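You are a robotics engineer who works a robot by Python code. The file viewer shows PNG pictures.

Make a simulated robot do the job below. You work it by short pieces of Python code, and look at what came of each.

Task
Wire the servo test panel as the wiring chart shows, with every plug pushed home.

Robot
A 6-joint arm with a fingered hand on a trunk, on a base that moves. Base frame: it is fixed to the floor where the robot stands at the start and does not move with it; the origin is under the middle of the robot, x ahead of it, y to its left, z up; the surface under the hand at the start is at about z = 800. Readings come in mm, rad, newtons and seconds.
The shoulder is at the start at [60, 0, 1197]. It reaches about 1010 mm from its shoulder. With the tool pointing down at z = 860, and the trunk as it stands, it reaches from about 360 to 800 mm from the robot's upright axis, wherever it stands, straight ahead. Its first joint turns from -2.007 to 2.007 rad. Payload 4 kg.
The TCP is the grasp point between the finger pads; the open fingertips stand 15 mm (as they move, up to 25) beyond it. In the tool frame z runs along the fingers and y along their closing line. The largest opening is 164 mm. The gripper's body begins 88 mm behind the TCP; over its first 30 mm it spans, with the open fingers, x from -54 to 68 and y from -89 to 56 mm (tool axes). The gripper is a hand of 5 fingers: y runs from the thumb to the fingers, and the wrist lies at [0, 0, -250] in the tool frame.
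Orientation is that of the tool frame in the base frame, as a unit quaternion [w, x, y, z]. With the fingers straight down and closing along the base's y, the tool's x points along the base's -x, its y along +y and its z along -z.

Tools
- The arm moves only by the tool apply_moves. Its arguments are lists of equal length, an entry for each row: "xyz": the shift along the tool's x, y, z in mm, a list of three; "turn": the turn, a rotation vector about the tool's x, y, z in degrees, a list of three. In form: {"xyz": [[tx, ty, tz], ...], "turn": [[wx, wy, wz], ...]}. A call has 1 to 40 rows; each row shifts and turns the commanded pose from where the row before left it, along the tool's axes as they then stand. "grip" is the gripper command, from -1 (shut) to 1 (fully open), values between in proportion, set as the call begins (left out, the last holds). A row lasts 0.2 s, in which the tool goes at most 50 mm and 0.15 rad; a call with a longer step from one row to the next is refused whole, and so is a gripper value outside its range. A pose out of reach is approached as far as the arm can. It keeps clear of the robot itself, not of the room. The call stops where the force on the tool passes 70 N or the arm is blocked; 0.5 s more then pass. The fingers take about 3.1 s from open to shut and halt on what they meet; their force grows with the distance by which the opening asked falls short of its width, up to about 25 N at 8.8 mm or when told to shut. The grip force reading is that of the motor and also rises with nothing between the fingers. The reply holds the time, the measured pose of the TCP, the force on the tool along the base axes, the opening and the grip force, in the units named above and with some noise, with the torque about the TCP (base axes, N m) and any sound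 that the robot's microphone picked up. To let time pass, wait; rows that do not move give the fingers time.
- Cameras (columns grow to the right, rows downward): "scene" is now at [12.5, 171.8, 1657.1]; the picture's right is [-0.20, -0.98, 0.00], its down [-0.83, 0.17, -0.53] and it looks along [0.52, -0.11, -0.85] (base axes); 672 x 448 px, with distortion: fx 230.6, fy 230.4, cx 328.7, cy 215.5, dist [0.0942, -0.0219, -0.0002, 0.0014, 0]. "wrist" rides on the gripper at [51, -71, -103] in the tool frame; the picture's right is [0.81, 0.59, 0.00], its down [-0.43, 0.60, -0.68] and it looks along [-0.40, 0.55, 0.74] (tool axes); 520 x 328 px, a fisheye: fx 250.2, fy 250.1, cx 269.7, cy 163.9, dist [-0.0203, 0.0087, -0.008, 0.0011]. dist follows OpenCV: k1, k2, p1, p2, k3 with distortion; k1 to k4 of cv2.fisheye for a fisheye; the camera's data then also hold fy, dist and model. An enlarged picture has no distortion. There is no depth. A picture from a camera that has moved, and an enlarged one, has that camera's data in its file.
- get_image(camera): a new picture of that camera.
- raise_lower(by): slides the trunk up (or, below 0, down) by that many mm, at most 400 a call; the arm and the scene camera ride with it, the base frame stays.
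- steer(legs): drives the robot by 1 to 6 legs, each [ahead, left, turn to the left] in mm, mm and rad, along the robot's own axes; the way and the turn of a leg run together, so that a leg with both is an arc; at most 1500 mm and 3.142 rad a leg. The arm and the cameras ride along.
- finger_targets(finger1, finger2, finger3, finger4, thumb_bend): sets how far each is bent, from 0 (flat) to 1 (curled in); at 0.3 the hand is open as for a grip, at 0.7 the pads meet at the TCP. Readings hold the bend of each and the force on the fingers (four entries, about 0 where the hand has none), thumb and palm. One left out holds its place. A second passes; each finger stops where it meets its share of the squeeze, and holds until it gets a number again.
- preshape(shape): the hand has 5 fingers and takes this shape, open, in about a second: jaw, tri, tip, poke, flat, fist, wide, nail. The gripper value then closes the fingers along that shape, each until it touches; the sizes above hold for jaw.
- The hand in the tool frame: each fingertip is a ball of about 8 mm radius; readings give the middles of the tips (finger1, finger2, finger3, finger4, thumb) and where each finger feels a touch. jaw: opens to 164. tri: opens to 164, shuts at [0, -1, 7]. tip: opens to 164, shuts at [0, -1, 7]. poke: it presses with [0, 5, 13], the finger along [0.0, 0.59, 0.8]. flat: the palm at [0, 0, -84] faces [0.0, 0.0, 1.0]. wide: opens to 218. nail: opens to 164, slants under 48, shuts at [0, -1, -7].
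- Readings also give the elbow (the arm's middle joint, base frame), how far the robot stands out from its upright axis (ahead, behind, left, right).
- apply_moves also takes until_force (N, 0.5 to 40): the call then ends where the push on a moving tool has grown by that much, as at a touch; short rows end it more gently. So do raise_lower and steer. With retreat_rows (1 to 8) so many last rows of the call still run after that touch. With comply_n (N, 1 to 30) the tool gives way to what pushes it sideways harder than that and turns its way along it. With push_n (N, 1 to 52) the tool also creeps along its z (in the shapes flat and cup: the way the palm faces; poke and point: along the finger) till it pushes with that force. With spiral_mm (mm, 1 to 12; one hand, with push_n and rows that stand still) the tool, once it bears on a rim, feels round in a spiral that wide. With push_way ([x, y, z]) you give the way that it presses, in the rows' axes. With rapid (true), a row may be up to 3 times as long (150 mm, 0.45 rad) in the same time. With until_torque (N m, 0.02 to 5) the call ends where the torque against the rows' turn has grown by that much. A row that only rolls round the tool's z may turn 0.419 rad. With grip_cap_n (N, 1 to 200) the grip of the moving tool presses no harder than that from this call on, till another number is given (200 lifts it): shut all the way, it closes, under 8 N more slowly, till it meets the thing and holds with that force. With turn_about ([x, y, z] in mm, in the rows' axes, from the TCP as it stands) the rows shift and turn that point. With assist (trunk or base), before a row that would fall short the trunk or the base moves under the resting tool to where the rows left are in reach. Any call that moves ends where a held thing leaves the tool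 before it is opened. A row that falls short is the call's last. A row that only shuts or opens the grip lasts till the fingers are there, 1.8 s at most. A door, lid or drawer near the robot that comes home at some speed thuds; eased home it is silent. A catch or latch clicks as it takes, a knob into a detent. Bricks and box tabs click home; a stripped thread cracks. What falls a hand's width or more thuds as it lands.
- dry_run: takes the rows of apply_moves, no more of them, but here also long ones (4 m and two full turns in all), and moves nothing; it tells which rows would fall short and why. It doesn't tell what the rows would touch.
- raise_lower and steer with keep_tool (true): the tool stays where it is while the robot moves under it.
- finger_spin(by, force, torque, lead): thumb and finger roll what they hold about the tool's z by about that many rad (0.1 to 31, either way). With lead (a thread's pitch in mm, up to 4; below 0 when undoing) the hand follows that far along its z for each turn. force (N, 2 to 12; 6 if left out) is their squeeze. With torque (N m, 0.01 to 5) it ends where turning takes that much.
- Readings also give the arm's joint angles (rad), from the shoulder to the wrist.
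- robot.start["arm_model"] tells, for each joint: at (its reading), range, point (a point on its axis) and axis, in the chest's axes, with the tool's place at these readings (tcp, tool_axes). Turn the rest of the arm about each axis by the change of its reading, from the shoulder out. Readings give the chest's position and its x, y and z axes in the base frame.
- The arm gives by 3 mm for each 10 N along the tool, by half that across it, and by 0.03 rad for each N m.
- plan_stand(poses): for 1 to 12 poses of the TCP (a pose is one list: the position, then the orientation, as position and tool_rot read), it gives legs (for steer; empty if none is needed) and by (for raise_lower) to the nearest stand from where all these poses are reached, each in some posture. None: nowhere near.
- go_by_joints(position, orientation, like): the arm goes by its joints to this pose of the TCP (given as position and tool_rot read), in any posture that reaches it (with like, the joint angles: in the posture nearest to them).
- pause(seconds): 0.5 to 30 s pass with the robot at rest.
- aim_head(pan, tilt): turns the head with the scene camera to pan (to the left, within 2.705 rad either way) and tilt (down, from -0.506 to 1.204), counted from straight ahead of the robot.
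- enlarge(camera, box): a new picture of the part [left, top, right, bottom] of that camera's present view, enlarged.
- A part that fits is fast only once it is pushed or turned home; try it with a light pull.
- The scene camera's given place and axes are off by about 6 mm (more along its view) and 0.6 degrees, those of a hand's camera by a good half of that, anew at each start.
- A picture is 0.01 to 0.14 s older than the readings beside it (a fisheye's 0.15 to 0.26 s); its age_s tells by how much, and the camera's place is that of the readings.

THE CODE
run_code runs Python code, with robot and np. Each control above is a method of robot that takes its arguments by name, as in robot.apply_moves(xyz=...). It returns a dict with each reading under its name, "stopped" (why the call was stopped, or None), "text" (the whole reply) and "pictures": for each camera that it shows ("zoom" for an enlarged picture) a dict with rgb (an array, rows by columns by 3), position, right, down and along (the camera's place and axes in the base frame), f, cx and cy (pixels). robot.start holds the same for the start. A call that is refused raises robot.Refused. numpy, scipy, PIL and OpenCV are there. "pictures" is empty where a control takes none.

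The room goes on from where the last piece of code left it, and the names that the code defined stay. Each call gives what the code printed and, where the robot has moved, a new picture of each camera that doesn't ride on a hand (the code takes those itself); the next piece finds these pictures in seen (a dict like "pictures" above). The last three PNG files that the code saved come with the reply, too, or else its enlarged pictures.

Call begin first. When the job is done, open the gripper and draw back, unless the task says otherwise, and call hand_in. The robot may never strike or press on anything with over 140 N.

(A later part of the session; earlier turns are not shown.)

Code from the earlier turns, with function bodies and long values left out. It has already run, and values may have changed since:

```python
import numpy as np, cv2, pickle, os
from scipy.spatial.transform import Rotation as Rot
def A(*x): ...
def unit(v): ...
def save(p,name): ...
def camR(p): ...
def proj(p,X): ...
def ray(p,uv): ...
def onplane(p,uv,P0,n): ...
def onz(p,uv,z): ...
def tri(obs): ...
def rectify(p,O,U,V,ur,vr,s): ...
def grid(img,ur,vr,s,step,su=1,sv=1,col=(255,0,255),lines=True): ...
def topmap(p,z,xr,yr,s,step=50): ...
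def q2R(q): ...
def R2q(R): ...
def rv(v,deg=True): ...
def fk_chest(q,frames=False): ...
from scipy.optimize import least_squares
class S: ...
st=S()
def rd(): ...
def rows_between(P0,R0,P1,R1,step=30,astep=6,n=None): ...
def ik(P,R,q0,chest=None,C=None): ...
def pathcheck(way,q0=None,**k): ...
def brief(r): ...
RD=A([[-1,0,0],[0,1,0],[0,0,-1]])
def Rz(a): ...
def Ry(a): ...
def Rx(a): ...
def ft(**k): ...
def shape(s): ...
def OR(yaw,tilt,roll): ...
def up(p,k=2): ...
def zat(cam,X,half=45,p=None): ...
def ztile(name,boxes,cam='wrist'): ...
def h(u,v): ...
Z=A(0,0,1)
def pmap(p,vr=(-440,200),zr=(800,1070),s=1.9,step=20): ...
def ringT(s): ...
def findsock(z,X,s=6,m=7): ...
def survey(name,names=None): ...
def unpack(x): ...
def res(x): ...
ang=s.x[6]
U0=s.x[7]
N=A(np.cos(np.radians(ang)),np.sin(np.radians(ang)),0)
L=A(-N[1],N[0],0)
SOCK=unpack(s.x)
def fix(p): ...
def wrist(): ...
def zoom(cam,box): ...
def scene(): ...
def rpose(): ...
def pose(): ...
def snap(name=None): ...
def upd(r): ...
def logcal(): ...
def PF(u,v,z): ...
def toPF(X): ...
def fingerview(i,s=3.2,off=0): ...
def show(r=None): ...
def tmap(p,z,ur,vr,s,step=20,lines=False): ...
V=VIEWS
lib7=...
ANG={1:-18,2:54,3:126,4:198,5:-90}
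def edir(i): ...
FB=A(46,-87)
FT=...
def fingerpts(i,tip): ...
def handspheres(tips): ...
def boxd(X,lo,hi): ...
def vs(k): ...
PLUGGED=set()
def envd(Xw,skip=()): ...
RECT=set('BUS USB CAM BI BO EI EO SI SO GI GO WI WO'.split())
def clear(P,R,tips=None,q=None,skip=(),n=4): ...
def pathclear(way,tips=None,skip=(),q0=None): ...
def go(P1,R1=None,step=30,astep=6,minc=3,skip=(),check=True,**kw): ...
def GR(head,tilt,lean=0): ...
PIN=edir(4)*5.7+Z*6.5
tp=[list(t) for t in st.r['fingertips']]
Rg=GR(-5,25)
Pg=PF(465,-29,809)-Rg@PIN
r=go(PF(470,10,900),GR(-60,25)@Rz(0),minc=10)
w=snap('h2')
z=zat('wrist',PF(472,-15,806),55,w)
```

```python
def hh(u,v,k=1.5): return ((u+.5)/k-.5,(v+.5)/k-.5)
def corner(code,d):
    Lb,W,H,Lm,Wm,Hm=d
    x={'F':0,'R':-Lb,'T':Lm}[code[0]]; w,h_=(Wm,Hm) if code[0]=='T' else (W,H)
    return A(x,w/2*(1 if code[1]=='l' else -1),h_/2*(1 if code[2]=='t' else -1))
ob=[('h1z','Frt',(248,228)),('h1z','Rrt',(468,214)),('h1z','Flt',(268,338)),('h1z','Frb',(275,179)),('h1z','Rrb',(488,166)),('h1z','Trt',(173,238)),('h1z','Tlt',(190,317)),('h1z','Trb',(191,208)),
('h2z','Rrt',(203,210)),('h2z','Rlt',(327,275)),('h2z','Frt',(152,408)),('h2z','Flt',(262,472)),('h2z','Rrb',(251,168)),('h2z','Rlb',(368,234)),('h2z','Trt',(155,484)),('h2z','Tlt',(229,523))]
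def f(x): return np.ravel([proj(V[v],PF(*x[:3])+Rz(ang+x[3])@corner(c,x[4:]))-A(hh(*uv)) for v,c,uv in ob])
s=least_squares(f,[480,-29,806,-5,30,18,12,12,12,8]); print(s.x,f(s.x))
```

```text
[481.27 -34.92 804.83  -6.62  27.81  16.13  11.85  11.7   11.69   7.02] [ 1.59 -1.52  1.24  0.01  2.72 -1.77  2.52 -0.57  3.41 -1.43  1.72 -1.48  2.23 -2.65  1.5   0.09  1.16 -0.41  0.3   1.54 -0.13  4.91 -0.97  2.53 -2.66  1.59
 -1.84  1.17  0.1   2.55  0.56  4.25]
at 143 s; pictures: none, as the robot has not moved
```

```python
lib8=r'''
def err(P1,R1):
    P,R=pose(); return A(P1)-P, np.degrees(Rot.from_matrix(R1@R.T).as_rotvec())
def fine(P1,R1,tol=0.35,n=3,**kw):
    for i in range(n):
        rd(); e,w=err(P1,R1)
        if np.linalg.norm(e)<tol and np.linalg.norm(w)<0.35: break
        go(P1,R1,check=False,**kw)
    else: rd(); e,w=err(P1,R1)
    return toPF(e),w
def hd(head): return Rz(ang+head)@A(1,0,0)
def tipsw():
    P,R=pose(); return [P+R@A(t) for t in st.r['fingertips']]
'''
open('lib8.py','w').write(lib8); exec(lib8)
F=PF(481.3,-34.9,805); head=-6.6; a=hd(head); Rg=GR(head,25)
ft(thumb_bend=0.62,finger3=0.62); show()
G=F-a*22.5; G[2]=808.5; lf=np.cross(Z,a)
Pg=G-Rg@PIN-lf*4
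go(Pg+Z*60-a*16,Rg); print(err(Pg+Z*60-a*16,Rg)); rd(); print(err(Pg+Z*60-a*16,Rg))
go(Pg+Z*12-a*16,Rg); print(fine(Pg+Z*12-a*16,Rg)); logcal()
w=wrist(); save(up(w),'w.png'); z=zat('scene',G,40); save(up(z,1.5),'a.png'); print([toPF(t) for t in tipsw()])
```

```text
bend [0.76, 0.75, 0.62, 1.0, 0.63] tips [[26.1, -8.0, -31.8], [15.5, 22.3, -32.1], [-14.3, 19.7, 6.9], [20.1, 6.2, -46.3], [-0.3, -21.5, 5.4]] ff [0.1, 0.0, 0.0, 0.1, 0.0, 0.0] w 32.2 None
(array([ 3.35, -0.55,  0.55]), array([-0.12, -0.11,  0.18]))
(array([ 3.19, -0.84,  0.42]), array([-0.09, -0.13,  0.24]))
(array([-0.24,  1.75,  1.54]), array([0.17, 0.18, 0.29]))
[array([399.59, -46.74, 841.76]), array([403.95, -14.94, 842.24]), array([447.85, -13.28, 818.75]), array([396.49, -30.86, 855.4 ]), array([439.9 , -56.32, 821.24])]
at 151 s; pictures: scene, w.png, a.png
```

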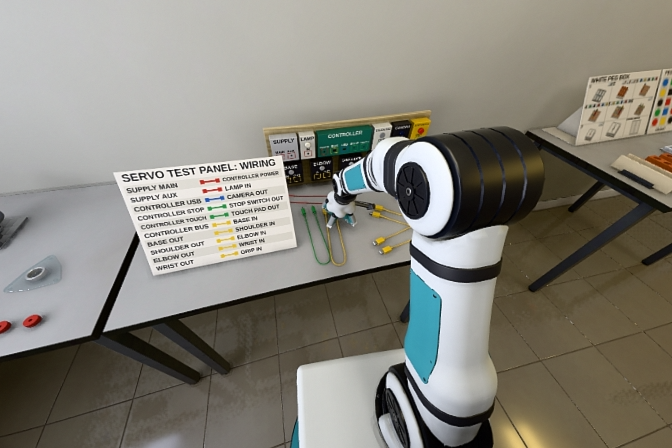

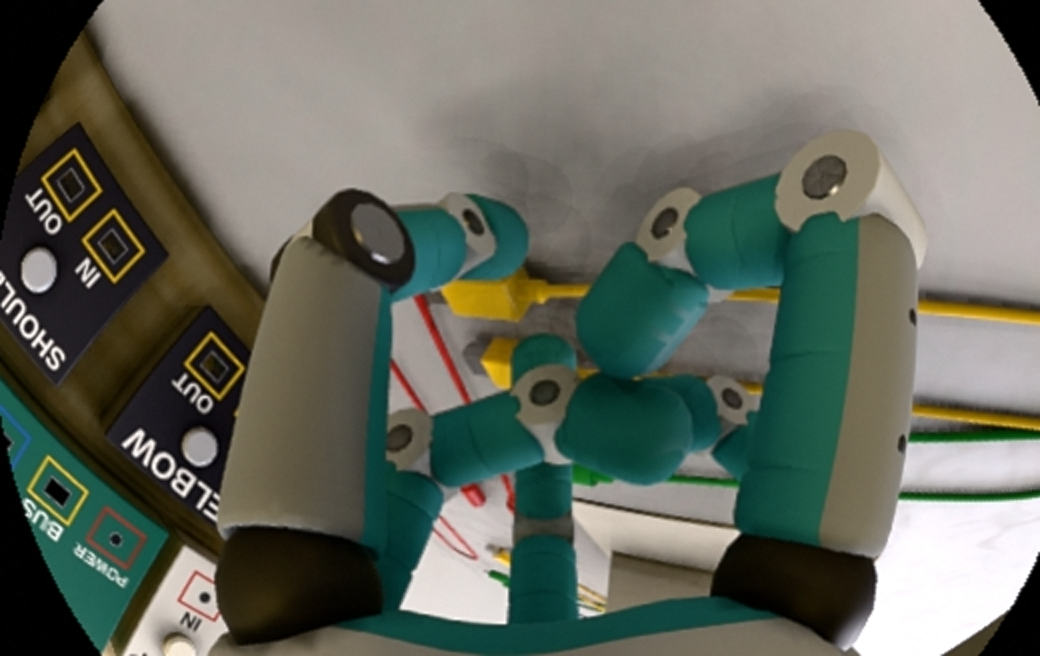

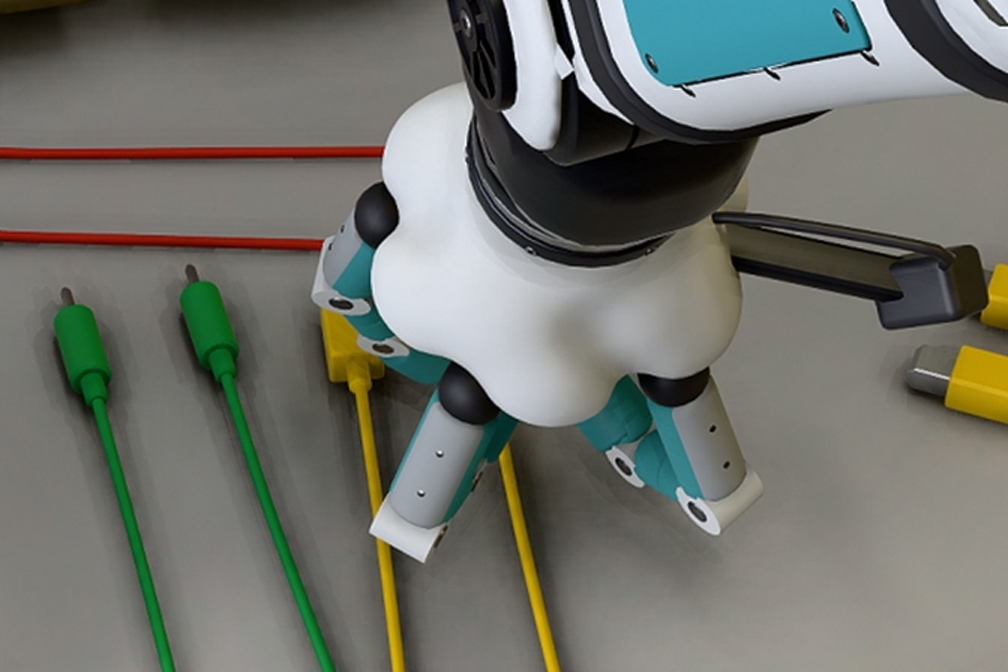

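```python
def rel(d,n=1,**kw):
    P,R=pose(); return upd(robot.apply_moves(xyz=[(R.T@A(d)/n).tolist()]*n,turn=[[0,0,0]]*n,**kw))
P0,R0=pose()
for d in [(0,0,0),(0,0,0),(0,0,0),(0,0,1),(0,0,1),(0,0,1),(0,0,-1),(0,0,-1),(0,1,0),(0,1,0),(0,-1,0),(0,-1,0),(1,0,0),(1,0,0),(-1,0,0),(-1,0,0),(0,0,5),(0,0,-5)]:
    r=rel(d); rd(); P,R=pose(); print(d,P-P0,A(r['position'])-P,np.degrees(Rot.from_matrix(R@R0.T).as_rotvec()),r['joint angles'],r['chest position']); P0,R0=P,R; logcal()
```

```text
(0, 0, 0) [-0.  0. -0.] [ 0.06 -0.67 -0.04] [-0.  0.  0.] [-0.086, 0.312, 0.0, 1.997, -0.115, 0.396, -1.689] [-198.0, -29.2, 970.0]
(0, 0, 0) [0. 0. 0.] [ 0.06 -0.67 -0.04] [0. 0. 0.] [-0.086, 0.312, 0.0, 1.997, -0.115, 0.396, -1.689] [-198.0, -29.2, 970.0]
(0, 0, 0) [0. 0. 0.] [ 0.06 -0.67 -0.04] [0. 0. 0.] [-0.086, 0.312, 0.0, 1.997, -0.115, 0.396, -1.689] [-198.0, -29.2, 970.0]
(0, 0, 1) [ 0.84 -0.31  0.8 ] [-0.18 -1.05  0.05] [-0.   -0.09 -0.  ] [-0.086, 0.312, 0.0, 1.993, -0.113, 0.4, -1.691] [-198.0, -29.2, 970.0]
(0, 0, 1) [-1.35  0.19  2.46] [ 1.77 -1.44 -1.01] [ 0.06  0.1  -0.  ] [-0.086, 0.309, 0.0, 1.995, -0.112, 0.403, -1.693] [-198.0, -29.2, 970.0]
(0, 0, 1) [-0. -0. -0.] [ 1.77 -1.44 -1.01] [-0.  0.  0.] [-0.086, 0.309, 0.0, 1.995, -0.112, 0.403, -1.693] [-198.0, -29.2, 970.0]
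(0, 0, -1) [ 0.04  1.76 -0.79] [ 1.03 -2.6  -0.42] [-0.05  0.02  0.03] [-0.087, 0.309, 0.0, 1.995, -0.115, 0.403, -1.688] [-198.0, -29.2, 970.0]
(0, 0, -1) [-0.68 -0.98 -2.04] [ 1.11 -0.22  0.72] [ 0.04  0.08 -0.02] [-0.087, 0.311, 0.0, 1.995, -0.115, 0.4, -1.688] [-198.0, -29.2, 970.0]
(0, 1, 0) [0.1  0.2  0.38] [2.21 1.18 0.04] [ 0.01 -0.06 -0.01] [-0.089, 0.311, 0.0, 1.995, -0.117, 0.4, -1.684] [-198.0, -29.2, 970.0]
(0, 1, 0) [ 1.42  1.13 -0.38] [ 1.59 -0.05  0.72] [ 0.01 -0.09 -0.06] [-0.091, 0.311, 0.0, 1.995, -0.12, 0.4, -1.679] [-198.0, -29.2, 970.0]
(0, -1, 0) [-2.01 -1.77  1.75] [ 1.4  -0.58  1.57] [-0.03  0.09  0.06] [-0.089, 0.307, 0.0, 1.997, -0.117, 0.401, -1.684] [-198.0, -29.2, 970.0]
(0, -1, 0) [ 1.6  -0.82 -0.84] [ 0.5  -0.06  1.01] [-0.09 -0.08  0.01] [-0.086, 0.309, 0.0, 1.995, -0.113, 0.401, -1.689] [-197.9, -29.2, 970.0]
(1, 0, 0) [ 0.21  0.13 -1.45] [ 1.5  -0.39  0.86] [0.02 0.07 0.  ] [-0.086, 0.312, 0.0, 1.993, -0.113, 0.4, -1.689] [-197.9, -29.2, 969.9]
(1, 0, 0) [ 1.01 -0.13  0.59] [ 1.59 -0.26  1.27] [0.15 0.01 0.05] [-0.086, 0.314, 0.0, 1.99, -0.113, 0.401, -1.691] [-198.0, -29.2, 970.0]
(-1, 0, 0) [-0.39  0.78  1.01] [-0.33 -1.24 -0.94] [-0.12  0.01  0.05] [-0.086, 0.312, 0.0, 1.995, -0.113, 0.4, -1.689] [-198.0, -29.2, 970.0]
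(-1, 0, 0) [-0.  -0.1 -0. ] [-0.12 -1.14 -0.84] [ 0.  0. -0.] [-0.086, 0.312, 0.0, 1.993, -0.113, 0.4, -1.689] [-198.0, -29.2, 970.0]
(0, 0, 5) [-0.47 -0.26  3.18] [ 0.15 -0.38  2.18] [ 0.04  0.07 -0.02] [-0.086, 0.302, 0.0, 1.993, -0.112, 0.41, -1.693] [-198.0, -29.2, 970.0]
(0, 0, -5) [-1.51  0.42 -4.42] [ 2.66 -1.4   2.3 ] [-0.03 -0.1  -0.03] [-0.086, 0.311, 0.0, 1.997, -0.113, 0.398, -1.689] [-197.9, -29.2, 970.0]
at 168 s; pictures: scene
```

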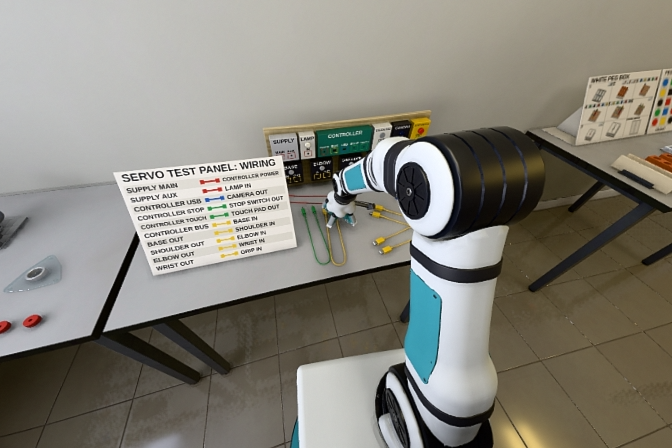

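```python
def sockfix(k,w=None):
    w=w or wrist(); u,v=proj(w,SOCK[k]); z=zoom('wrist',[max(u-32,0),max(v-32,0),max(u-32,0)+64,max(v-32,0)+64])
    Y,c=findsock(z,SOCK[k]); return z,Y,c
P0,R0=pose(); w0=wrist(); cum=np.zeros(3)
for d in [(0,0,0),(0,0,.5),(0,0,.5),(0,0,.5),(0,0,.5),(0,0,.5),(0,0,-.5),(0,0,-.5),(0,.5,0),(0,.5,0),(0,.5,0),(0,.5,0),(0,-.5,0),(0,-.5,0),(0,-1,-1.5)]:
    r=rel(d); rd(); P,R=pose(); cum+=d; o=[]
    for k in ['SI','EO']:
        z,Y,c=sockfix(k)
        # socket as it would appear if the camera had only been shifted by the command
        dirc=camR(z)@unit(Y-z['position']); dw=camR(w0).T@dirc; p=w0['position']+cum
        Y2=p+dw*((SOCK[k]-p)@N)/(dw@N)
        o+= [toPF(Y-SOCK[k])[1:],toPF(Y2-SOCK[k])[1:]]
    print(cum,P-P0-cum,'read/cmd',*o)
save(np.zeros((8,8,3),np.uint8),'a.png')
```

```text
[0. 0. 0.] [0.11 0.   0.  ] read/cmd [ 1.06 -1.18] [ 1.06 -1.22] [ 0.99 -1.18] [ 1.02 -1.22]
[0.  0.  0.5] [ 2.    0.31 -0.29] read/cmd [ 1.26 -1.01] [ 1.3  -0.79] [ 0.74 -0.83] [ 1.43 -0.79]
[0. 0. 1.] [ 2.08 -1.68  0.18] read/cmd [-0.58 -0.67] [ 1.35 -1.2 ] [-1.29 -0.57] [ 1.22 -1.23]
[0.  0.  1.5] [ 2.2  -0.78 -0.08] read/cmd [ 0.57 -1.69] [ 1.55 -1.88] [ 0.1  -1.57] [ 1.75 -1.89]
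[0. 0. 2.] [ 0.98 -1.75  1.36] read/cmd [-0.39 -1.09] [ 1.53 -2.22] [-0.43 -1.13] [ 1.76 -2.28]
[0.  0.  2.5] [ 1.09 -1.75  0.86] read/cmd [-0.39 -1.06] [ 1.53 -1.73] [-0.45 -1.1 ] [ 1.77 -1.78]
[0. 0. 2.] [ 1.09 -1.74  1.37] read/cmd [-0.39 -1.08] [ 1.53 -2.27] [-0.44 -1.12] [ 1.78 -2.32]
[0.  0.  1.5] [ 1.09 -1.75  1.86] read/cmd [-0.39 -1.08] [ 1.53 -2.76] [-0.45 -1.12] [ 1.77 -2.81]
[0.  0.5 1.5] [ 1.03 -0.41  0.51] read/cmd [ 0.15 -1.11] [ 1.04 -1.64] [ 0.02 -1.05] [ 1.23 -1.65]
[0.  1.  1.5] [ 1.04 -0.91  0.61] read/cmd [ 0.16 -1.11] [ 1.55 -1.75] [ 0.05 -1.05] [ 1.74 -1.76]
[0.  1.5 1.5] [1.51 0.4  0.14] read/cmd [ 1.75 -1.41] [ 1.11 -1.74] [ 1.3  -1.45] [ 1.17 -1.74]
[0.  2.  1.5] [ 1.51 -0.1   0.14] read/cmd [ 1.75 -1.41] [ 1.61 -1.73] [ 1.32 -1.45] [ 1.67 -1.74]
[0.  1.5 1.5] [1.5  0.41 0.14] read/cmd [ 1.75 -1.41] [ 1.12 -1.72] [ 1.33 -1.44] [ 1.2  -1.72]
[0.  1.  1.5] [1.51 0.9  0.14] read/cmd [ 1.75 -1.41] [ 0.61 -1.75] [ 1.33 -1.45] [ 0.72 -1.75]
[0. 0. 0.] [ 0.67 -0.13 -0.79] read/cmd [-0.09 -1.91] [ 0.64 -0.97] [-0.37 -1.76] [ 0.56 -1.01]
at 181 s; pictures: scene, a.png
```

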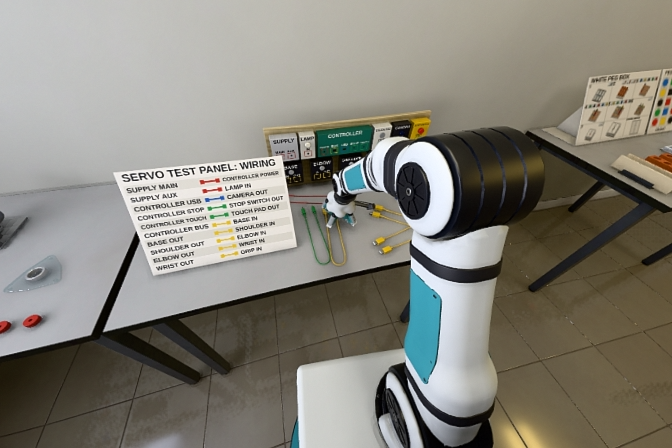

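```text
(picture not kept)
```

```python
lib9=r'''
def meas():
    P,R=wrist()['tcp']; P2,R2=rpose()
    return 0.65*P+0.35*P2,R
def pose():
    if getattr(st,'cmd',None) is None: st.cmd=meas()
    return st.cmd[0].copy(),st.cmd[1].copy()
def resync(): st.cmd=None; return pose()
def send(xyz,turn,filt=0.25,**kw):
    P,R=pose()
    r=upd(robot.apply_moves(xyz=xyz,turn=turn,**kw))
    for d,w in zip(xyz,turn): P=P+R@A(d); R=R@rv(w)
    odd=r['stopped'] or any(k in kw for k in ('push_n','comply_n','spiral_mm','assist','turn_about'))
    if r['stopped']: print('STOPPED:',r['stopped'])
    if odd: st.cmd=None; pose()
    else:
        Pm,Rm=meas(); w=Rot.from_matrix(R.T@Rm).as_rotvec()
        if np.linalg.norm(Pm-P)>6 or np.linalg.norm(w)>0.03: print('off by',Pm-P,np.degrees(w)); st.cmd=(Pm,Rm) if filt else (P,R)
        else: st.cmd=(P+filt*(Pm-P),R@rv(2*filt*w,False))
    return r
def rel(d,n=None,step=10,**kw):
    P,R=pose(); n=n or max(1,int(np.ceil(np.linalg.norm(d)/step)))
    return send([(R.T@A(d)/n).tolist()]*n,[[0,0,0]]*n,**kw)
def go(P1,R1=None,step=30,astep=6,minc=3,skip=(),check=True,**kw):
    P0,R0=pose(); P1=A(P1); R1=R0 if R1 is None else R1
    if check:
        c=pathclear([(P0,R0),(P1,R1)],skip=skip)
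        if c['margin']<0.01 or c['err']>1 or c['dq']>0.6 or c['clear'][0]<minc: raise Exception(f'path bad {c}')
    xyz,turn=rows_between(P0,R0,P1,R1,step,astep)
    for i in range(0,len(xyz),40):
        r=send(xyz[i:i+40],turn[i:i+40],**kw)
        if r['stopped']: break
    return r
def force(t=0.5):
    r=upd(robot.pause(seconds=t)); return toPF(r['mean force'])
def sounds(r): 
    return [l for l in r['text'].split('\n') if 'sound' in l or 'heard' in l or 'click' in l]
'''
open('lib9.py','w').write(lib9); exec(lib9)
resync(); go(Pg+Z*10-a*16,Rg)
r=rel(-Z*16,step=1.5,until_force=2.5); print(r['text'])
print(force(),[toPF(t) for t in tipsw()],st.r['finger forces'])
```

```text
STOPPED: stopped in row 10: the force on the tool changed by as much as was asked; the commanded pose now lies on the row's line, as far along as the tool got
time: 184.4
position: [439.4, 13.4, 814.1]
tool_rot: [0.214, -0.15, 0.965, -0.033]
ft_force: [-1.1, -0.5, 1.7]
wrist_torque: [0.04, 0.0, 0.02]
width: 31.8
grip_force: 0.5
shape: fingers
bend: [0.76, 0.75, 0.62, 1.0, 0.63]
finger forces: [0.0, 0.0, 2.1, 0.0, 0.0, 0.0]
fingertips: [[26.1, -8.0, -31.8], [15.5, 22.3, -32.1], [-13.8, 18.7, 7.2], [20.1, 6.2, -46.3], [0.4, -21.2, 4.3]]
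touch: [-, -, [-10.5, 20.3, 16.7], -, -]
joint angles: [-0.086, 0.332, 0.0, 1.998, -0.101, 0.375, -1.705]
elbow: [7.3, -17.7, 1293.4]
joints allow a turn about the tool's z of: [4.712, -1.222]
trunk travel left (down, up): [-498.0, 492.0]
robot x, y, heading: [-200.8, -29.2, 0.002]
stands out: [661.0, 329.0, 308.0, 308.0]
chest position: [-198.1, -29.2, 970.0]
chest axes: [[1.0, 0.0035, -0.0012], [-0.0035, 1.0, -0.001], [0.0012, 0.001, 1.0]]
head pan, tilt: [-0.15, 0.801]
stopped in row 10: the force on the tool changed by as much as was asked; the commanded pose now lies on the row's line, as far along as the tool got
[ 0.34 -0.03  2.1 ] [array([401.74, -46.2 , 832.19]), array([405.83, -14.37, 832.83]), array([448.59, -11.31, 810.51]), array([398.52, -30.41, 845.91]), array([442.11, -55.32, 811.58])] [0.1, 0.0, 1.1, 0.0, 0.1, 0.1]
at 185 s; pictures: scene
```

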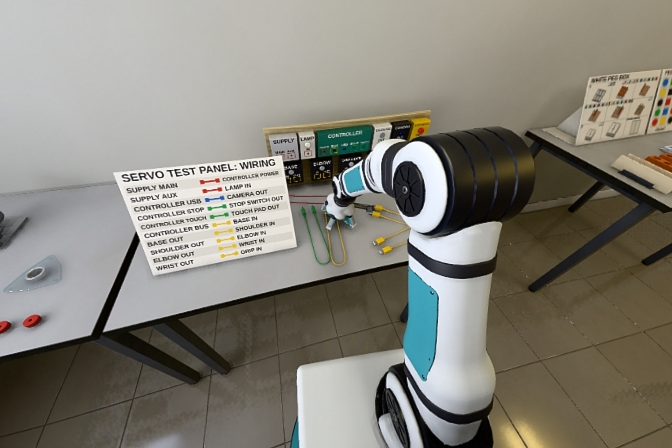

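```python
rel(Z*1.2); print(force())
r=rel(a*15.5,step=3,until_force=5); print(force(),[toPF(t) for t in tipsw()][2::2],st.r['finger forces'])
w0=wrist(); z0=zat('wrist',G+a*10,70,w0)
ft(thumb_bend=0.70,finger3=0.70); show(); print(st.r.get('touch')); 
rd(); show(); print(st.r.get('touch'),force(),st.r['grip_force'])
w=wrist(); z=zat('wrist',G+a*10,70,w); save(np.hstack([z0['rgb'],z['rgb']]),'a.png')
```

```text
[ 0.02 -0.25  0.06]
[-0.1  -0.1  -0.25] [array([463.6 , -15.18, 812.26]), array([456.86, -56.86, 812.68])] [0.0, 0.0, 0.0, 0.1, 0.1, 0.0]
bend [0.76, 0.75, 0.58, 1.0, 0.78] tips [[26.1, -8.0, -31.8], [15.5, 22.3, -32.1], [-18.2, 19.5, 13.9], [20.1, 6.2, -46.3], [0.1, -1.3, 2.9]] ff [0.0, 0.0, 8.5, 0.0, 4.6, 0.0] w 29.1 None
[None, None, [-15.5, 18.6, 17.2], None, [-3.8, 1.9, 9.9]]
bend [0.76, 0.75, 0.6, 1.0, 0.7] tips [[26.1, -8.0, -31.8], [15.5, 22.3, -32.1], [-18.7, 15.1, 13.2], [20.1, 6.2, -46.3], [-0.5, -4.9, 2.8]] ff [0.0, 0.0, 9.0, 0.0, 5.8, 0.0] w 28.5 None
[None, None, [-16.2, 12.7, 14.5], None, [-5.4, -3.0, 9.8]] [-0.42  0.35  1.36] 5.2
at 191 s; pictures: scene, a.png
```

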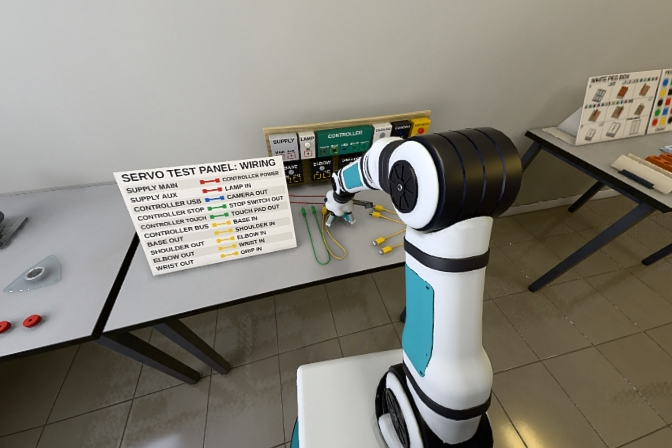

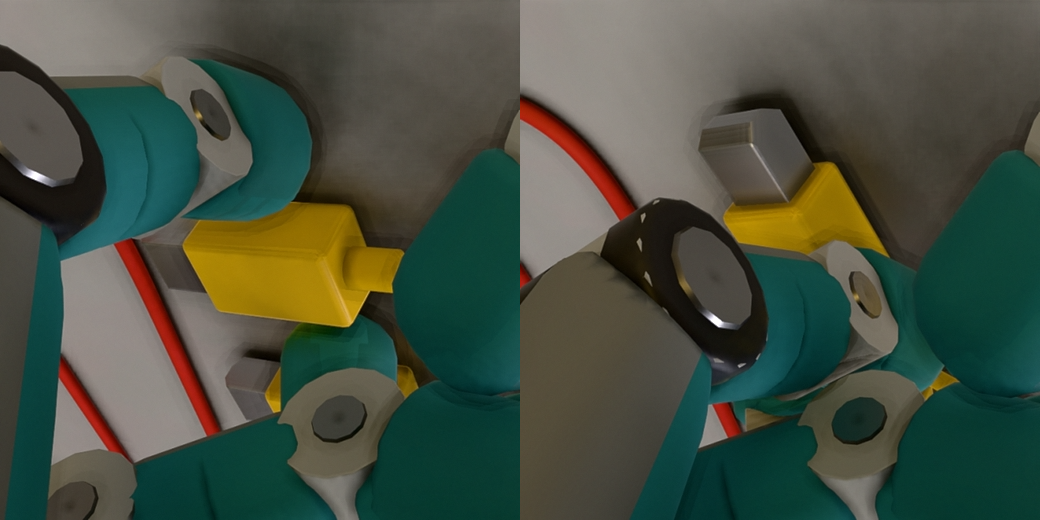

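```python
z=zat('scene',G,30); a0=z['rgb']; w0=wrist()
ft(thumb_bend=0.58,finger3=0.58); show(); ft(thumb_bend=0.58,finger3=0.58); show()
rel(Z*70,step=15); w=wrist()
save(np.hstack([w0['rgb'],w['rgb']]),'w.png'); save(np.hstack([a0[:,36:636],zat('scene',G,30)['rgb'][:,36:636]]),'a.png')
```

```text
bend [0.76, 0.75, 0.6, 1.0, 0.57] tips [[26.1, -8.0, -31.8], [15.5, 22.3, -32.1], [-10.3, 23.8, 8.5], [20.1, 6.2, -46.3], [0.5, -32.4, 5.1]] ff [0.1, 0.0, 3.3, 0.1, 0.0, 0.0] w 35.5 None
bend [0.76, 0.75, 0.59, 1.0, 0.57] tips [[26.1, -8.0, -31.8], [15.5, 22.3, -32.1], [-13.9, 25.1, 8.7], [20.1, 6.2, -46.3], [0.5, -32.4, 5.1]] ff [0.0, 0.0, 3.5, 0.0, 0.1, 0.0] w 35.5 None
at 195 s; pictures: scene, w.png, a.png
```

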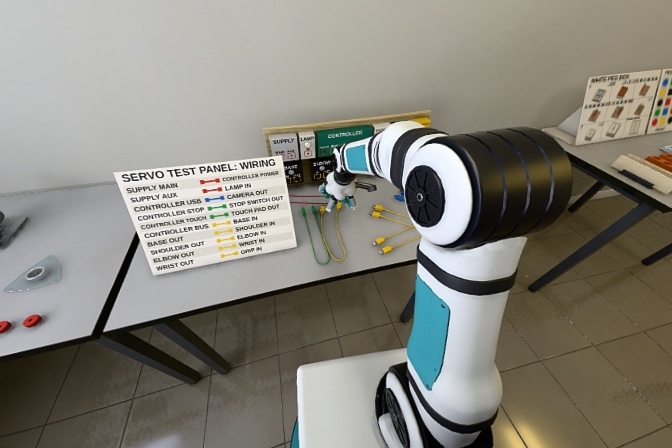

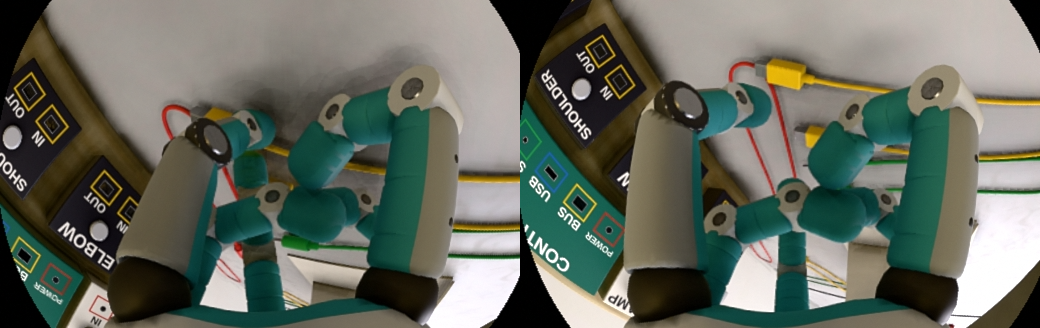

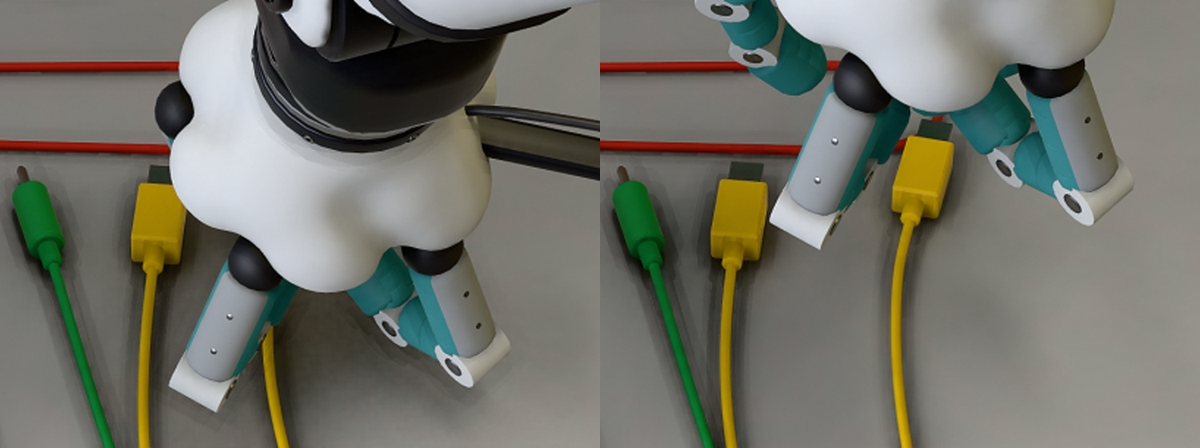

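```python
lib10=r'''
from scipy.ndimage import map_coordinates, distance_transform_edt
DIM={'Y':dict(L=28.0,W=16.6,H=12.2,Lm=12,Wm=12,Hm=7.6,round=False),
     'B':dict(L=28.0,W=16.6,H=9,Lm=10,Wm=12,Hm=4.5,round=False),
     'G':dict(L=26.0,W=12,H=12,Lm=14,Wm=3.5,Hm=3.5,round=True),
     'R':dict(L=26.0,W=12,H=12,Lm=10,Wm=5.5,Hm=5.5,round=True)}
def cylpts(x0,x1,r,c=0.0):
    t=np.linspace(0,2*np.pi,24,endpoint=False); o=[]
    for x,rr in [(x0,r-c),(x0+c,r),(x1-c,r),(x1,r-c)]: o.append(np.stack([np.full(24,x),rr*np.cos(t),rr*np.sin(t)],1))
    return np.vstack(o)
def boxpts(x0,x1,w,h_,c=0.0):
    o=[]
    for sx in(-1,1):
      for sy in(-1,1):
        for sz in(-1,1):
            s_=A(sx,sy,sz); p=A((x0+x1)/2,0,0)+s_*A((x1-x0)/2,w/2,h_/2)
            for k in range(3): e=np.ones(3); e[k]=0; o.append(p-c*s_*e)
    return np.array(o)
def parts(k,d=None):
    d=d or DIM[k]
    if d['round']: return cylpts(-d['L'],0,d['W']/2,0.8),cylpts(0,d['Lm'],d['Wm']/2),cylpts(-d['L']-11,-d['L'],3.6)
    return boxpts(-d['L'],0,d['W'],d['H'],0.8),boxpts(0,d['Lm'],d['Wm'],d['Hm']),cylpts(-d['L']-11,-d['L'],3.6)
def cmask(rgb,k):
    hsv=cv2.cvtColor(cv2.GaussianBlur(rgb,(3,3),0),cv2.COLOR_RGB2HSV); H,S_,V_=[hsv[...,i].astype(int) for i in range(3)]
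    if k=='Y': m=(H>=17)&(H<=32)&(S_>175)&(V_>45)
    if k=='B': m=(H>=100)&(H<=120)&(S_>120)&(V_>25)
    if k=='G': m=(H>=52)&(H<=74)&(S_>120)&(V_>20)
    if k=='R': m=((H<=8)|(H>=172))&(S_>140)&(V_>30)
    return m
def tealmask(rgb):
    hsv=cv2.cvtColor(cv2.GaussianBlur(rgb,(3,3),0),cv2.COLOR_RGB2HSV)
    return (hsv[...,0]>=77)&(hsv[...,0]<=98)&(hsv[...,1]>90)
def hull(uv): return cv2.convexHull(uv.astype(np.float32),returnPoints=False)[:,0]
def silpts(z,k,F,R,d=None,sp=5):
    b,m,rl=parts(k,d); W_=lambda p:F+p@R.T
    uv=proj(z,W_(b)); I=hull(uv); out=[]
    hs=[cv2.convexHull(proj(z,W_(rl)).astype(np.float32))]
    if (z['position']-F)@R[:,0]>0: hs.append(cv2.convexHull(proj(z,W_(m)).astype(np.float32)))
    for i,j in zip(I,np.roll(I,-1)):
        ln=np.linalg.norm(uv[i]-uv[j]); n=max(1,int(ln/sp))
        for t in (np.arange(n)+.5)/n:
            p=uv[i]+(uv[j]-uv[i])*t
            if all(cv2.pointPolygonTest(h_,(float(p[0]),float(p[1])),True)<-3 for h_ in hs): out.append((i,j,t))
    return np.array(out)
def sdfimg(z,k):
    key='sdf'+k
    if key not in z:
        m=cmask(z['rgb'],k); m=cv2.morphologyEx(m.astype(np.uint8),cv2.MORPH_CLOSE,np.ones((3,3),np.uint8))>0
        z[key]=np.where(m,0.5-distance_transform_edt(m),distance_transform_edt(~m)-0.5)
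    return z[key]
def samp(img,uv): return map_coordinates(img,[uv[:,1],uv[:,0]],order=1,mode='nearest')
def fitplug(zs,k,par,x0,prior=None,occl=None,it=4,extra=None):
    x=A(x0)
    for i in range(it):
        F,R,d=par(x); SP=[]
        for z in zs:
            sp=silpts(z,k,F,R,d); b=parts(k,d)[0]; I=sp[:,0].astype(int); J=sp[:,1].astype(int); t=sp[:,2:3]
            uv=proj(z,F+(b[I]*(1-t)+b[J]*t)@R.T); H_,W_=z['rgb'].shape[:2]
            ok=(uv[:,0]>3)&(uv[:,0]<W_-4)&(uv[:,1]>3)&(uv[:,1]<H_-4)
            if occl is not None: ok&=samp(occl(z).astype(float),uv)<0.1
            SP.append((I[ok],J[ok],t[ok]))
        def f(x):
            F,R,d=par(x); b=parts(k,d)[0]; o=[]
            for z,(I,J,t) in zip(zs,SP):
                o.append(samp(sdfimg(z,k),proj(z,F+(b[I]*(1-t)+b[J]*t)@R.T))*np.linalg.norm(F-z['position'])/z['f'])
            if prior is not None: o.append(prior(x))
            return np.concatenate(o)
        s=least_squares(f,x,loss='cauchy',f_scale=[3,1,0.4,0.25,0.25,0.25][min(i,5)],diff_step=None,x_scale=1.0); x=s.x
    r=f(x); return x,float(np.mean(abs(r)<0.4)),len(r)
def overlay(z,k,F,R,img=None,d=None,col=(255,0,255),sc=1.0):
    img=(z['rgb'].copy() if sc==1 else up(z,sc)) if img is None else img
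    for p in parts(k,d)[:2]:
        uv=(proj(z,F+p@R.T)+.5)*sc-.5; h_=cv2.convexHull(uv.astype(np.float32)); cv2.polylines(img,[np.round(h_*8).astype(np.int32)],True,col,1,cv2.LINE_AA,3)
    return img
TZ=800.0
def locate(k,u,v,head,free=False,half=50,zs=None):
    H_=DIM[k]['H']
    if zs is None:
        w=wrist(); zs=[zat('wrist',PF(u,v,TZ+H_/2)-hd(head)*12,half,w)]
    if free: par=lambda x:(PF(x[0],x[1],TZ+H_/2+x[3]),Rz(ang+x[2])@Ry(x[4])@Rx(x[5]),None); x0=[u,v,head,0,0,0]; pr=lambda x:A(x[3]*0.3,x[4]*0.05,x[5]*0.05)
    else: par=lambda x:(PF(x[0],x[1],TZ+H_/2),Rz(ang+x[2]),None); x0=[u,v,head]; pr=None
    best=None
    for du,dv,dh in [(0,0,0),(5,0,8),(-5,0,-8),(0,5,-8),(0,-5,8)]:
        x1=A(x0); x1[:3]+=(du,dv,dh); o=fitplug(zs,k,par,x1,pr)
        if best is None or o[1]>best[1]: best=o
        if o[1]>0.85: break
    x=best[0]; F,R,_=par(x); print('locate',k,x,'fit %.2f'%best[1],best[2])
    return F,x[2],overlay(zs[0],k,F,R)
def blobs(p,k,z=806,ur=(180,840),vr=(-490,640),s=1.0):
    a=(-vr[1],-vr[0]); b=(-ur[1],-ur[0]); img=rectify(p,Z*z,-L,-N,a,b,s); m=cmask(img,k).astype(np.uint8)
    core=cv2.morphologyEx(m,cv2.MORPH_OPEN,cv2.getStructuringElement(cv2.MORPH_ELLIPSE,(int(9*s),)*2))
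    n,lab,stt,cen=cv2.connectedComponentsWithStats(core); out=[]
    for i in range(1,n):
        if not 150<stt[i,4]/s/s<1300: continue
        yy,xx=np.nonzero(lab==i); uv=np.stack([ur[1]-yy/s,vr[1]-xx/s],1); c=uv.mean(0); e=np.linalg.eigh(np.cov(uv.T))[1][:,1]
        yy,xx=np.nonzero(m); al=np.stack([ur[1]-yy/s,vr[1]-xx/s],1)-c; t=al@e; nn=abs(al@A(-e[1],e[0]))
        if np.sum((t>20)&(t<45)&(nn<9))>np.sum((t<-20)&(t>-45)&(nn<9)): e=-e
        f=c+e*DIM[k]['L']/2; out.append((round(float(f[0]),1),round(float(f[1]),1),round(float(np.degrees(np.arctan2(e[1],e[0]))),1),int(stt[i,4]/s/s)))
    return out
'''
open('lib10.py','w').write(lib10); exec(lib10)
w=wrist(); b=blobs(w,'Y'); print(b)
b0=min(b,key=lambda t:np.hypot(t[0]-495,t[1]+62))
F,head,im=locate('Y',*b0[:3]); F2,head2,im2=locate('Y',*b0[:3],free=True)
par=lambda x:(PF(x[0],x[1],x[2]),Rz(ang+x[3]),dict(DIM['Y'],L=x[4],W=x[5],H=x[6]))
print(fitplug([V['h2z'],V['h1z']],'Y',par,[481.3,-34.9,805,-6.6,28,16.6,12.2],it=5))
save(np.hstack([im,im2]),'a.png')
```

```text
[(833.3, -256.5, 78.3, 603), (776.2, -83.4, -153.7, 284), (759.6, 116.2, 35.4, 210), (692.3, 87.1, -138.8, 871), (664.9, 32.2, -140.6, 779), (500.0, -56.6, -18.0, 865), (498.8, 22.9, 50.9, 290)]
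locate Y [500.15 -59.81 -26.83] fit 0.52 105
locate Y [494.92 -61.64 -25.45   7.     1.68   1.12] fit 0.94 111
(array([481.2 , -34.84, 804.99,  -6.86,  27.54,  17.37,  12.16]), 0.7277777777777777, 180)
at 195 s; pictures: a.png
```

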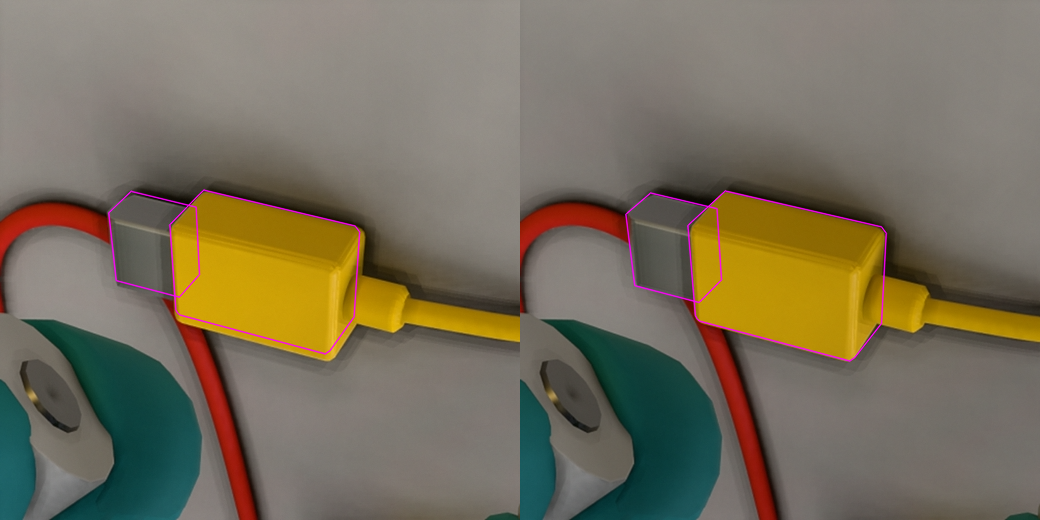

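```python
exec('''
def parts(k,d=None):
    d=d or DIM[k]; c=d.get('c',0.8)
    if d['round']: return cylpts(-d['L'],0,d['W']/2,c),cylpts(0,d['Lm'],d['Wm']/2),cylpts(-d['L']-11,-d['L'],3.6)
    return boxpts(-d['L'],0,d['W'],d['H'],c),boxpts(0,d['Lm'],d['Wm'],d['Hm']),cylpts(-d['L']-11,-d['L'],3.6)
''')
zc_=zat('wrist',F-hd(head)*12,50)
for zs,x0 in [([zc_],[500,-60,-26]),([V['h2z']],[481,-35,-7]),([V['h1z']],[481,-35,-7])]:
    par=lambda x:(PF(x[0],x[1],800+x[5]/2),Rz(ang+x[2]),dict(DIM['Y'],L=x[3],W=x[4],H=x[5],c=x[6]))
    print(fitplug(zs,'Y',par,x0+[28,18,12,1],it=5))
```

```text
(array([499.81, -59.46, -26.72,  28.52,  17.05,  13.32,   0.77]), 1.0, 108)
(array([479.5 , -34.1 ,  -6.84,  27.73,  16.85,  13.61,   1.07]), 1.0, 92)
(array([481.29, -35.5 ,  -7.05,  19.1 ,  16.85,  12.12,   0.31]), 0.8421052631578947, 76)
at 195 s; pictures: 631_zoom.png
```

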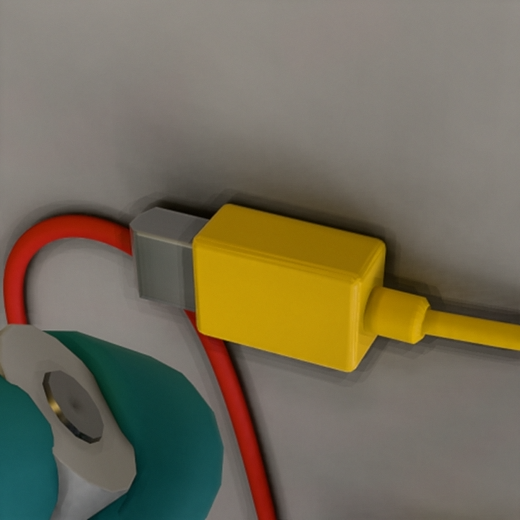

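```python
DIM['Y'].update(L=28,W=17,H=13,Lm=12,Wm=12,Hm=8)
def fstate(i):
    t=A(st.r['fingertips'][i-1]); e=edir(i); return A(t@e,t@np.cross(Z,e),t[2])
for b in [0.60,0.62,0.63,0.64,0.65,0.66,0.67,0.68,0.69,0.70,0.71,0.66,0.62]:
    ft(thumb_bend=b,finger3=b); a1=fstate(3),fstate(5); rd(); print(b,st.r['bend'][2::2],*a1,'|',fstate(3),fstate(5),st.r['finger forces'][2:5:2],st.r['width'])
```

```text
0.6 [0.6, 0.6] [28.73  0.76  6.8 ] [26.   0.6  5. ] | [28.73  0.76  6.8 ] [26.   0.6  5. ] [0.0, 0.0] 33.1
0.62 [0.62, 0.62] [24.72 -1.02  6.9 ] [22.1 -0.5  5.2] | [24.72 -1.02  6.9 ] [22.1 -0.5  5.2] [0.0, 0.0] 31.7
0.63 [0.63, 0.63] [22.3   0.24  7.3 ] [19.9 -0.2  5.5] | [22.3   0.24  7.3 ] [19.9 -0.2  5.5] [0.0, 0.0] 31.2
0.64 [0.64, 0.64] [20.56  0.39  7.7 ] [18.2 -0.4  5.2] | [20.56  0.39  7.7 ] [18.2 -0.4  5.2] [0.0, 0.0] 30.7
0.65 [0.65, 0.66] [19.42 -0.15  7.1 ] [16.5 -0.6  5.1] | [19.42 -0.15  7.1 ] [16.5 -0.6  5.1] [0.0, 0.1] 30.6
0.66 [0.66, 0.66] [16.29  0.65  7.3 ] [14.3 -0.1  4.5] | [16.29  0.65  7.3 ] [14.3 -0.1  4.5] [0.0, 0.0] 30.1
0.67 [0.67, 0.68] [15.33  0.85  6.8 ] [11.6 -0.   4.5] | [15.33  0.85  6.8 ] [11.6 -0.   4.5] [0.1, 0.0] 29.9
0.68 [0.68, 0.69] [12.39 -0.47  6.9 ] [10.3  0.2  5. ] | [12.39 -0.47  6.9 ] [10.3  0.2  5. ] [0.1, 0.1] 29.8
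0.69 [0.69, 0.7] [9.94 0.07 7.9 ] [8.  0.2 5.4] | [9.94 0.07 7.9 ] [8.  0.2 5.4] [0.0, 0.0] 29.8
0.7 [0.69, 0.7] [8.43 0.55 7.7 ] [ 5.9 -0.4  5.1] | [8.43 0.55 7.7 ] [ 5.9 -0.4  5.1] [0.0, 0.0] 30.1
0.71 [0.7, 0.71] [ 8.51 -0.37  6.  ] [ 5.3 -0.1  5. ] | [ 8.51 -0.37  6.  ] [ 5.3 -0.1  5. ] [0.0, 0.0] 29.6
0.66 [0.66, 0.67] [15.9   0.44  7.5 ] [12.7 -0.3  4.3] | [15.9   0.44  7.5 ] [12.7 -0.3  4.3] [0.0, 0.0] 29.5
0.62 [0.62, 0.63] [25.07 -0.54  7.1 ] [20.5  0.1  3.5] | [25.07 -0.54  7.1 ] [20.5  0.1  3.5] [0.0, 0.0] 31.1
at 213 s; pictures: scene
```

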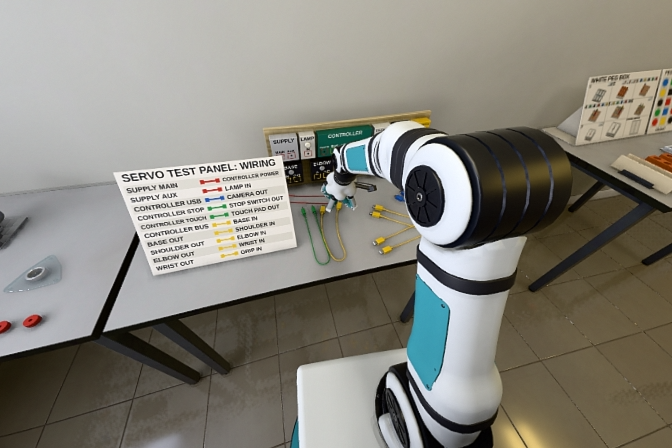

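```python
def setr(r3,r5=None):
    r5=r3 if r5 is None else r5
    return ft(finger3=0.6+(28.7-r3)/205,thumb_bend=0.6+(26-r5)/203)
def fs(): 
    t=st.r.get('touch') or [None]*5
    print('f3',fstate(3),'th',fstate(5),'F',st.r['finger forces'][2:5:2],'touch',t[2],t[4],'ft',st.r['ft_force'])
F,head,im=locate('Y',500,-59.5,-26.7)
a=hd(head); Rg=GR(head,25,3); G=F-a*16; G[2]=810.5
PIN=edir(4)*5.2+Z*6.1
setr(24); Pg=G-Rg@PIN
go(Pg+Z*25,Rg); go(Pg+Z*5,Rg,check=False)
r=rel(-Z*10,step=1,until_force=2); fs(); print([toPF(t) for t in tipsw()][2::2])
rel(Z*1.5); rd(); fs()
for rr in [20,18,16.5,15,13.5,12]:
    setr(rr); print(rr,end=' '); fs()
w=wrist(); z=zat('wrist',G+a*10,70,w); save(np.hstack([im,z['rgb']]),'a.png')
```

```text
locate Y [496.62 -59.73 -26.64] fit 1.00 106
STOPPED: stopped in row 8: the force on the tool changed by as much as was asked; the commanded pose now lies on the row's line, as far along as the tool got
f3 [25.07 -0.54  7.1 ] th [19.8 -0.   0.7] F [0.0, 0.0] touch None None ft [0.5, -0.1, 0.4]
[array([494.14, -31.67, 810.27]), array([471.59, -68.53, 813.42])]
f3 [25.07 -0.54  7.1 ] th [23.7 -0.7  4.8] F [0.0, 0.0] touch None None ft [0.2, -0.3, -0.3]
20 f3 [20.06 -0.12  7.4 ] th [20.3  0.1  4.9] F [0.1, 0.0] touch None None ft [0.6, 0.6, -0.7]
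18 f3 [18.03  0.49  7.3 ] th [20.3  0.1  4.9] F [0.0, 0.1] touch None None ft [0.4, -0.2, -1.0]
16.5 f3 [16.26 -0.07  6.9 ] th [18.1 -0.5  5.5] F [0.1, 0.1] touch None None ft [-0.4, 0.3, -0.1]
15 f3 [17.57 -0.65  7.4 ] th [11.7 -0.5 -0.8] F [4.2, 4.1] touch [-7.6, 10.5, 5.5] [-3.7, -8.1, 5.1] ft [0.0, 0.0, 0.2]
13.5 f3 [18.48  0.42  8.6 ] th [11.5 -1.2  3.1] F [6.7, 6.6] touch [-7.4, 10.1, 8.1] [-1.7, -6.4, 3.7] ft [-1.4, 1.1, 2.3]
12 f3 [16.27 -0.57  8.3 ] th [12.5 -0.4  2.2] F [8.3, 6.5] touch [-6.4, 9.2, 9.1] [-2.3, -7.6, 3.2] ft [0.0, -0.9, 2.4]
at 225 s; pictures: scene, a.png
```

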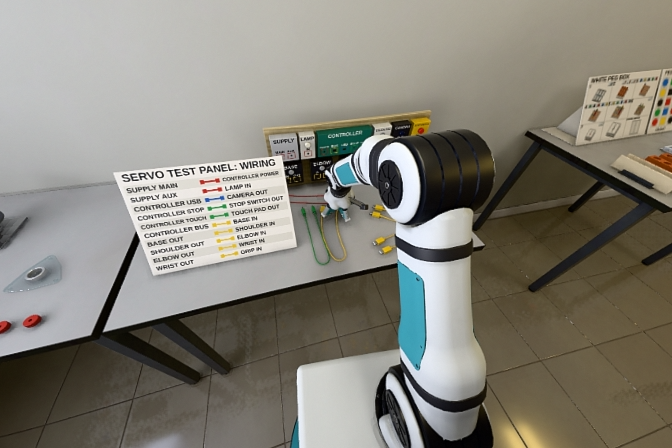

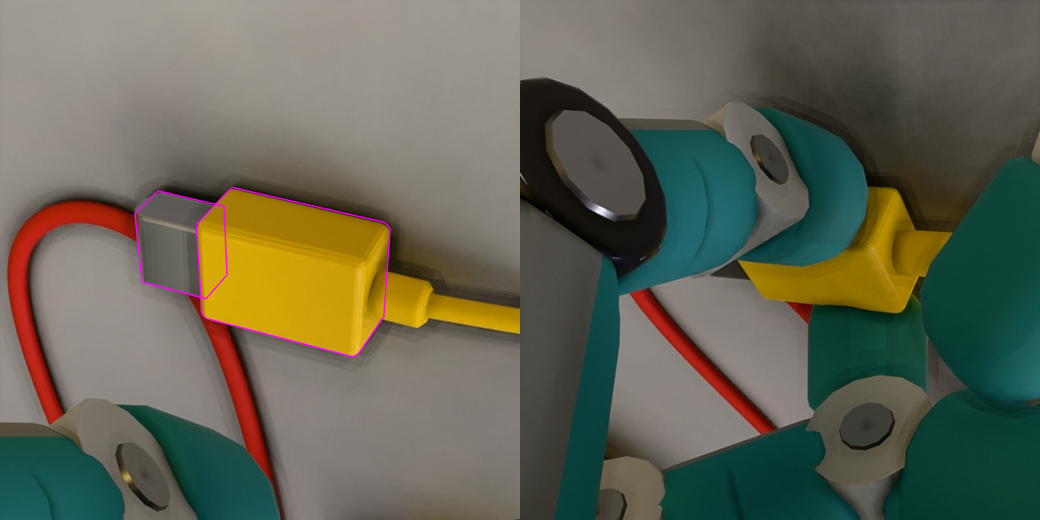

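```python
rel(Z*20,step=4); fs(); rd(); fs()
z1=zat('wrist',pose()[0]+pose()[1]@PIN+a*10,70)
rel(Z*40,step=8); rd(); fs()
for i in range(4): rd(); fs()
z2=zat('wrist',pose()[0]+pose()[1]@PIN+a*10,70)
save(np.hstack([z1['rgb'],z2['rgb']]),'a.png')
save(up(zat('scene',pose()[0],40),1.5),'b.png')
```

```text
f3 [20.6  -3.97 10.4 ] th [ 6.8 -0.6 -1.2] F [8.3, 8.4] touch [-7.5, 14.1, 8.4] [-3.9, -2.3, 6.1] ft [0.0, -0.7, -0.1]
f3 [20.6  -3.97 10.4 ] th [ 6.8 -0.6 -1.2] F [7.9, 7.9] touch [-7.0, 13.6, 8.4] [-4.4, -3.0, 6.1] ft [-0.2, 0.4, -0.6]
f3 [20.6  -3.97 10.4 ] th [ 6.1 -0.  -1.9] F [8.3, 8.3] touch [-6.4, 14.2, 7.7] [-4.5, -2.6, 6.3] ft [0.1, 0.0, -0.2]
f3 [20.6  -3.97 10.4 ] th [ 7.1  1.2 -1.8] F [7.9, 7.9] touch [-6.8, 13.5, 8.6] [-4.1, -2.7, 5.6] ft [-0.2, -0.7, -0.2]
f3 [20.6  -3.97 10.4 ] th [ 7.1  1.2 -1.8] F [7.9, 7.8] touch [-6.6, 13.2, 8.1] [-3.9, -2.8, 6.4] ft [-0.8, 0.3, -0.4]
f3 [20.6  -3.97 10.4 ] th [ 5.9 -0.5 -2.9] F [8.4, 8.3] touch [-7.5, 13.5, 7.5] [-4.1, -2.5, 6.0] ft [0.6, 0.0, 0.1]
f3 [20.6  -3.97 10.4 ] th [ 6.2 -0.2 -1.3] F [7.8, 7.9] touch [-6.9, 13.8, 8.1] [-4.4, -3.0, 6.3] ft [-0.7, -0.3, 0.8]
at 231 s; pictures: scene, a.png, b.png
```

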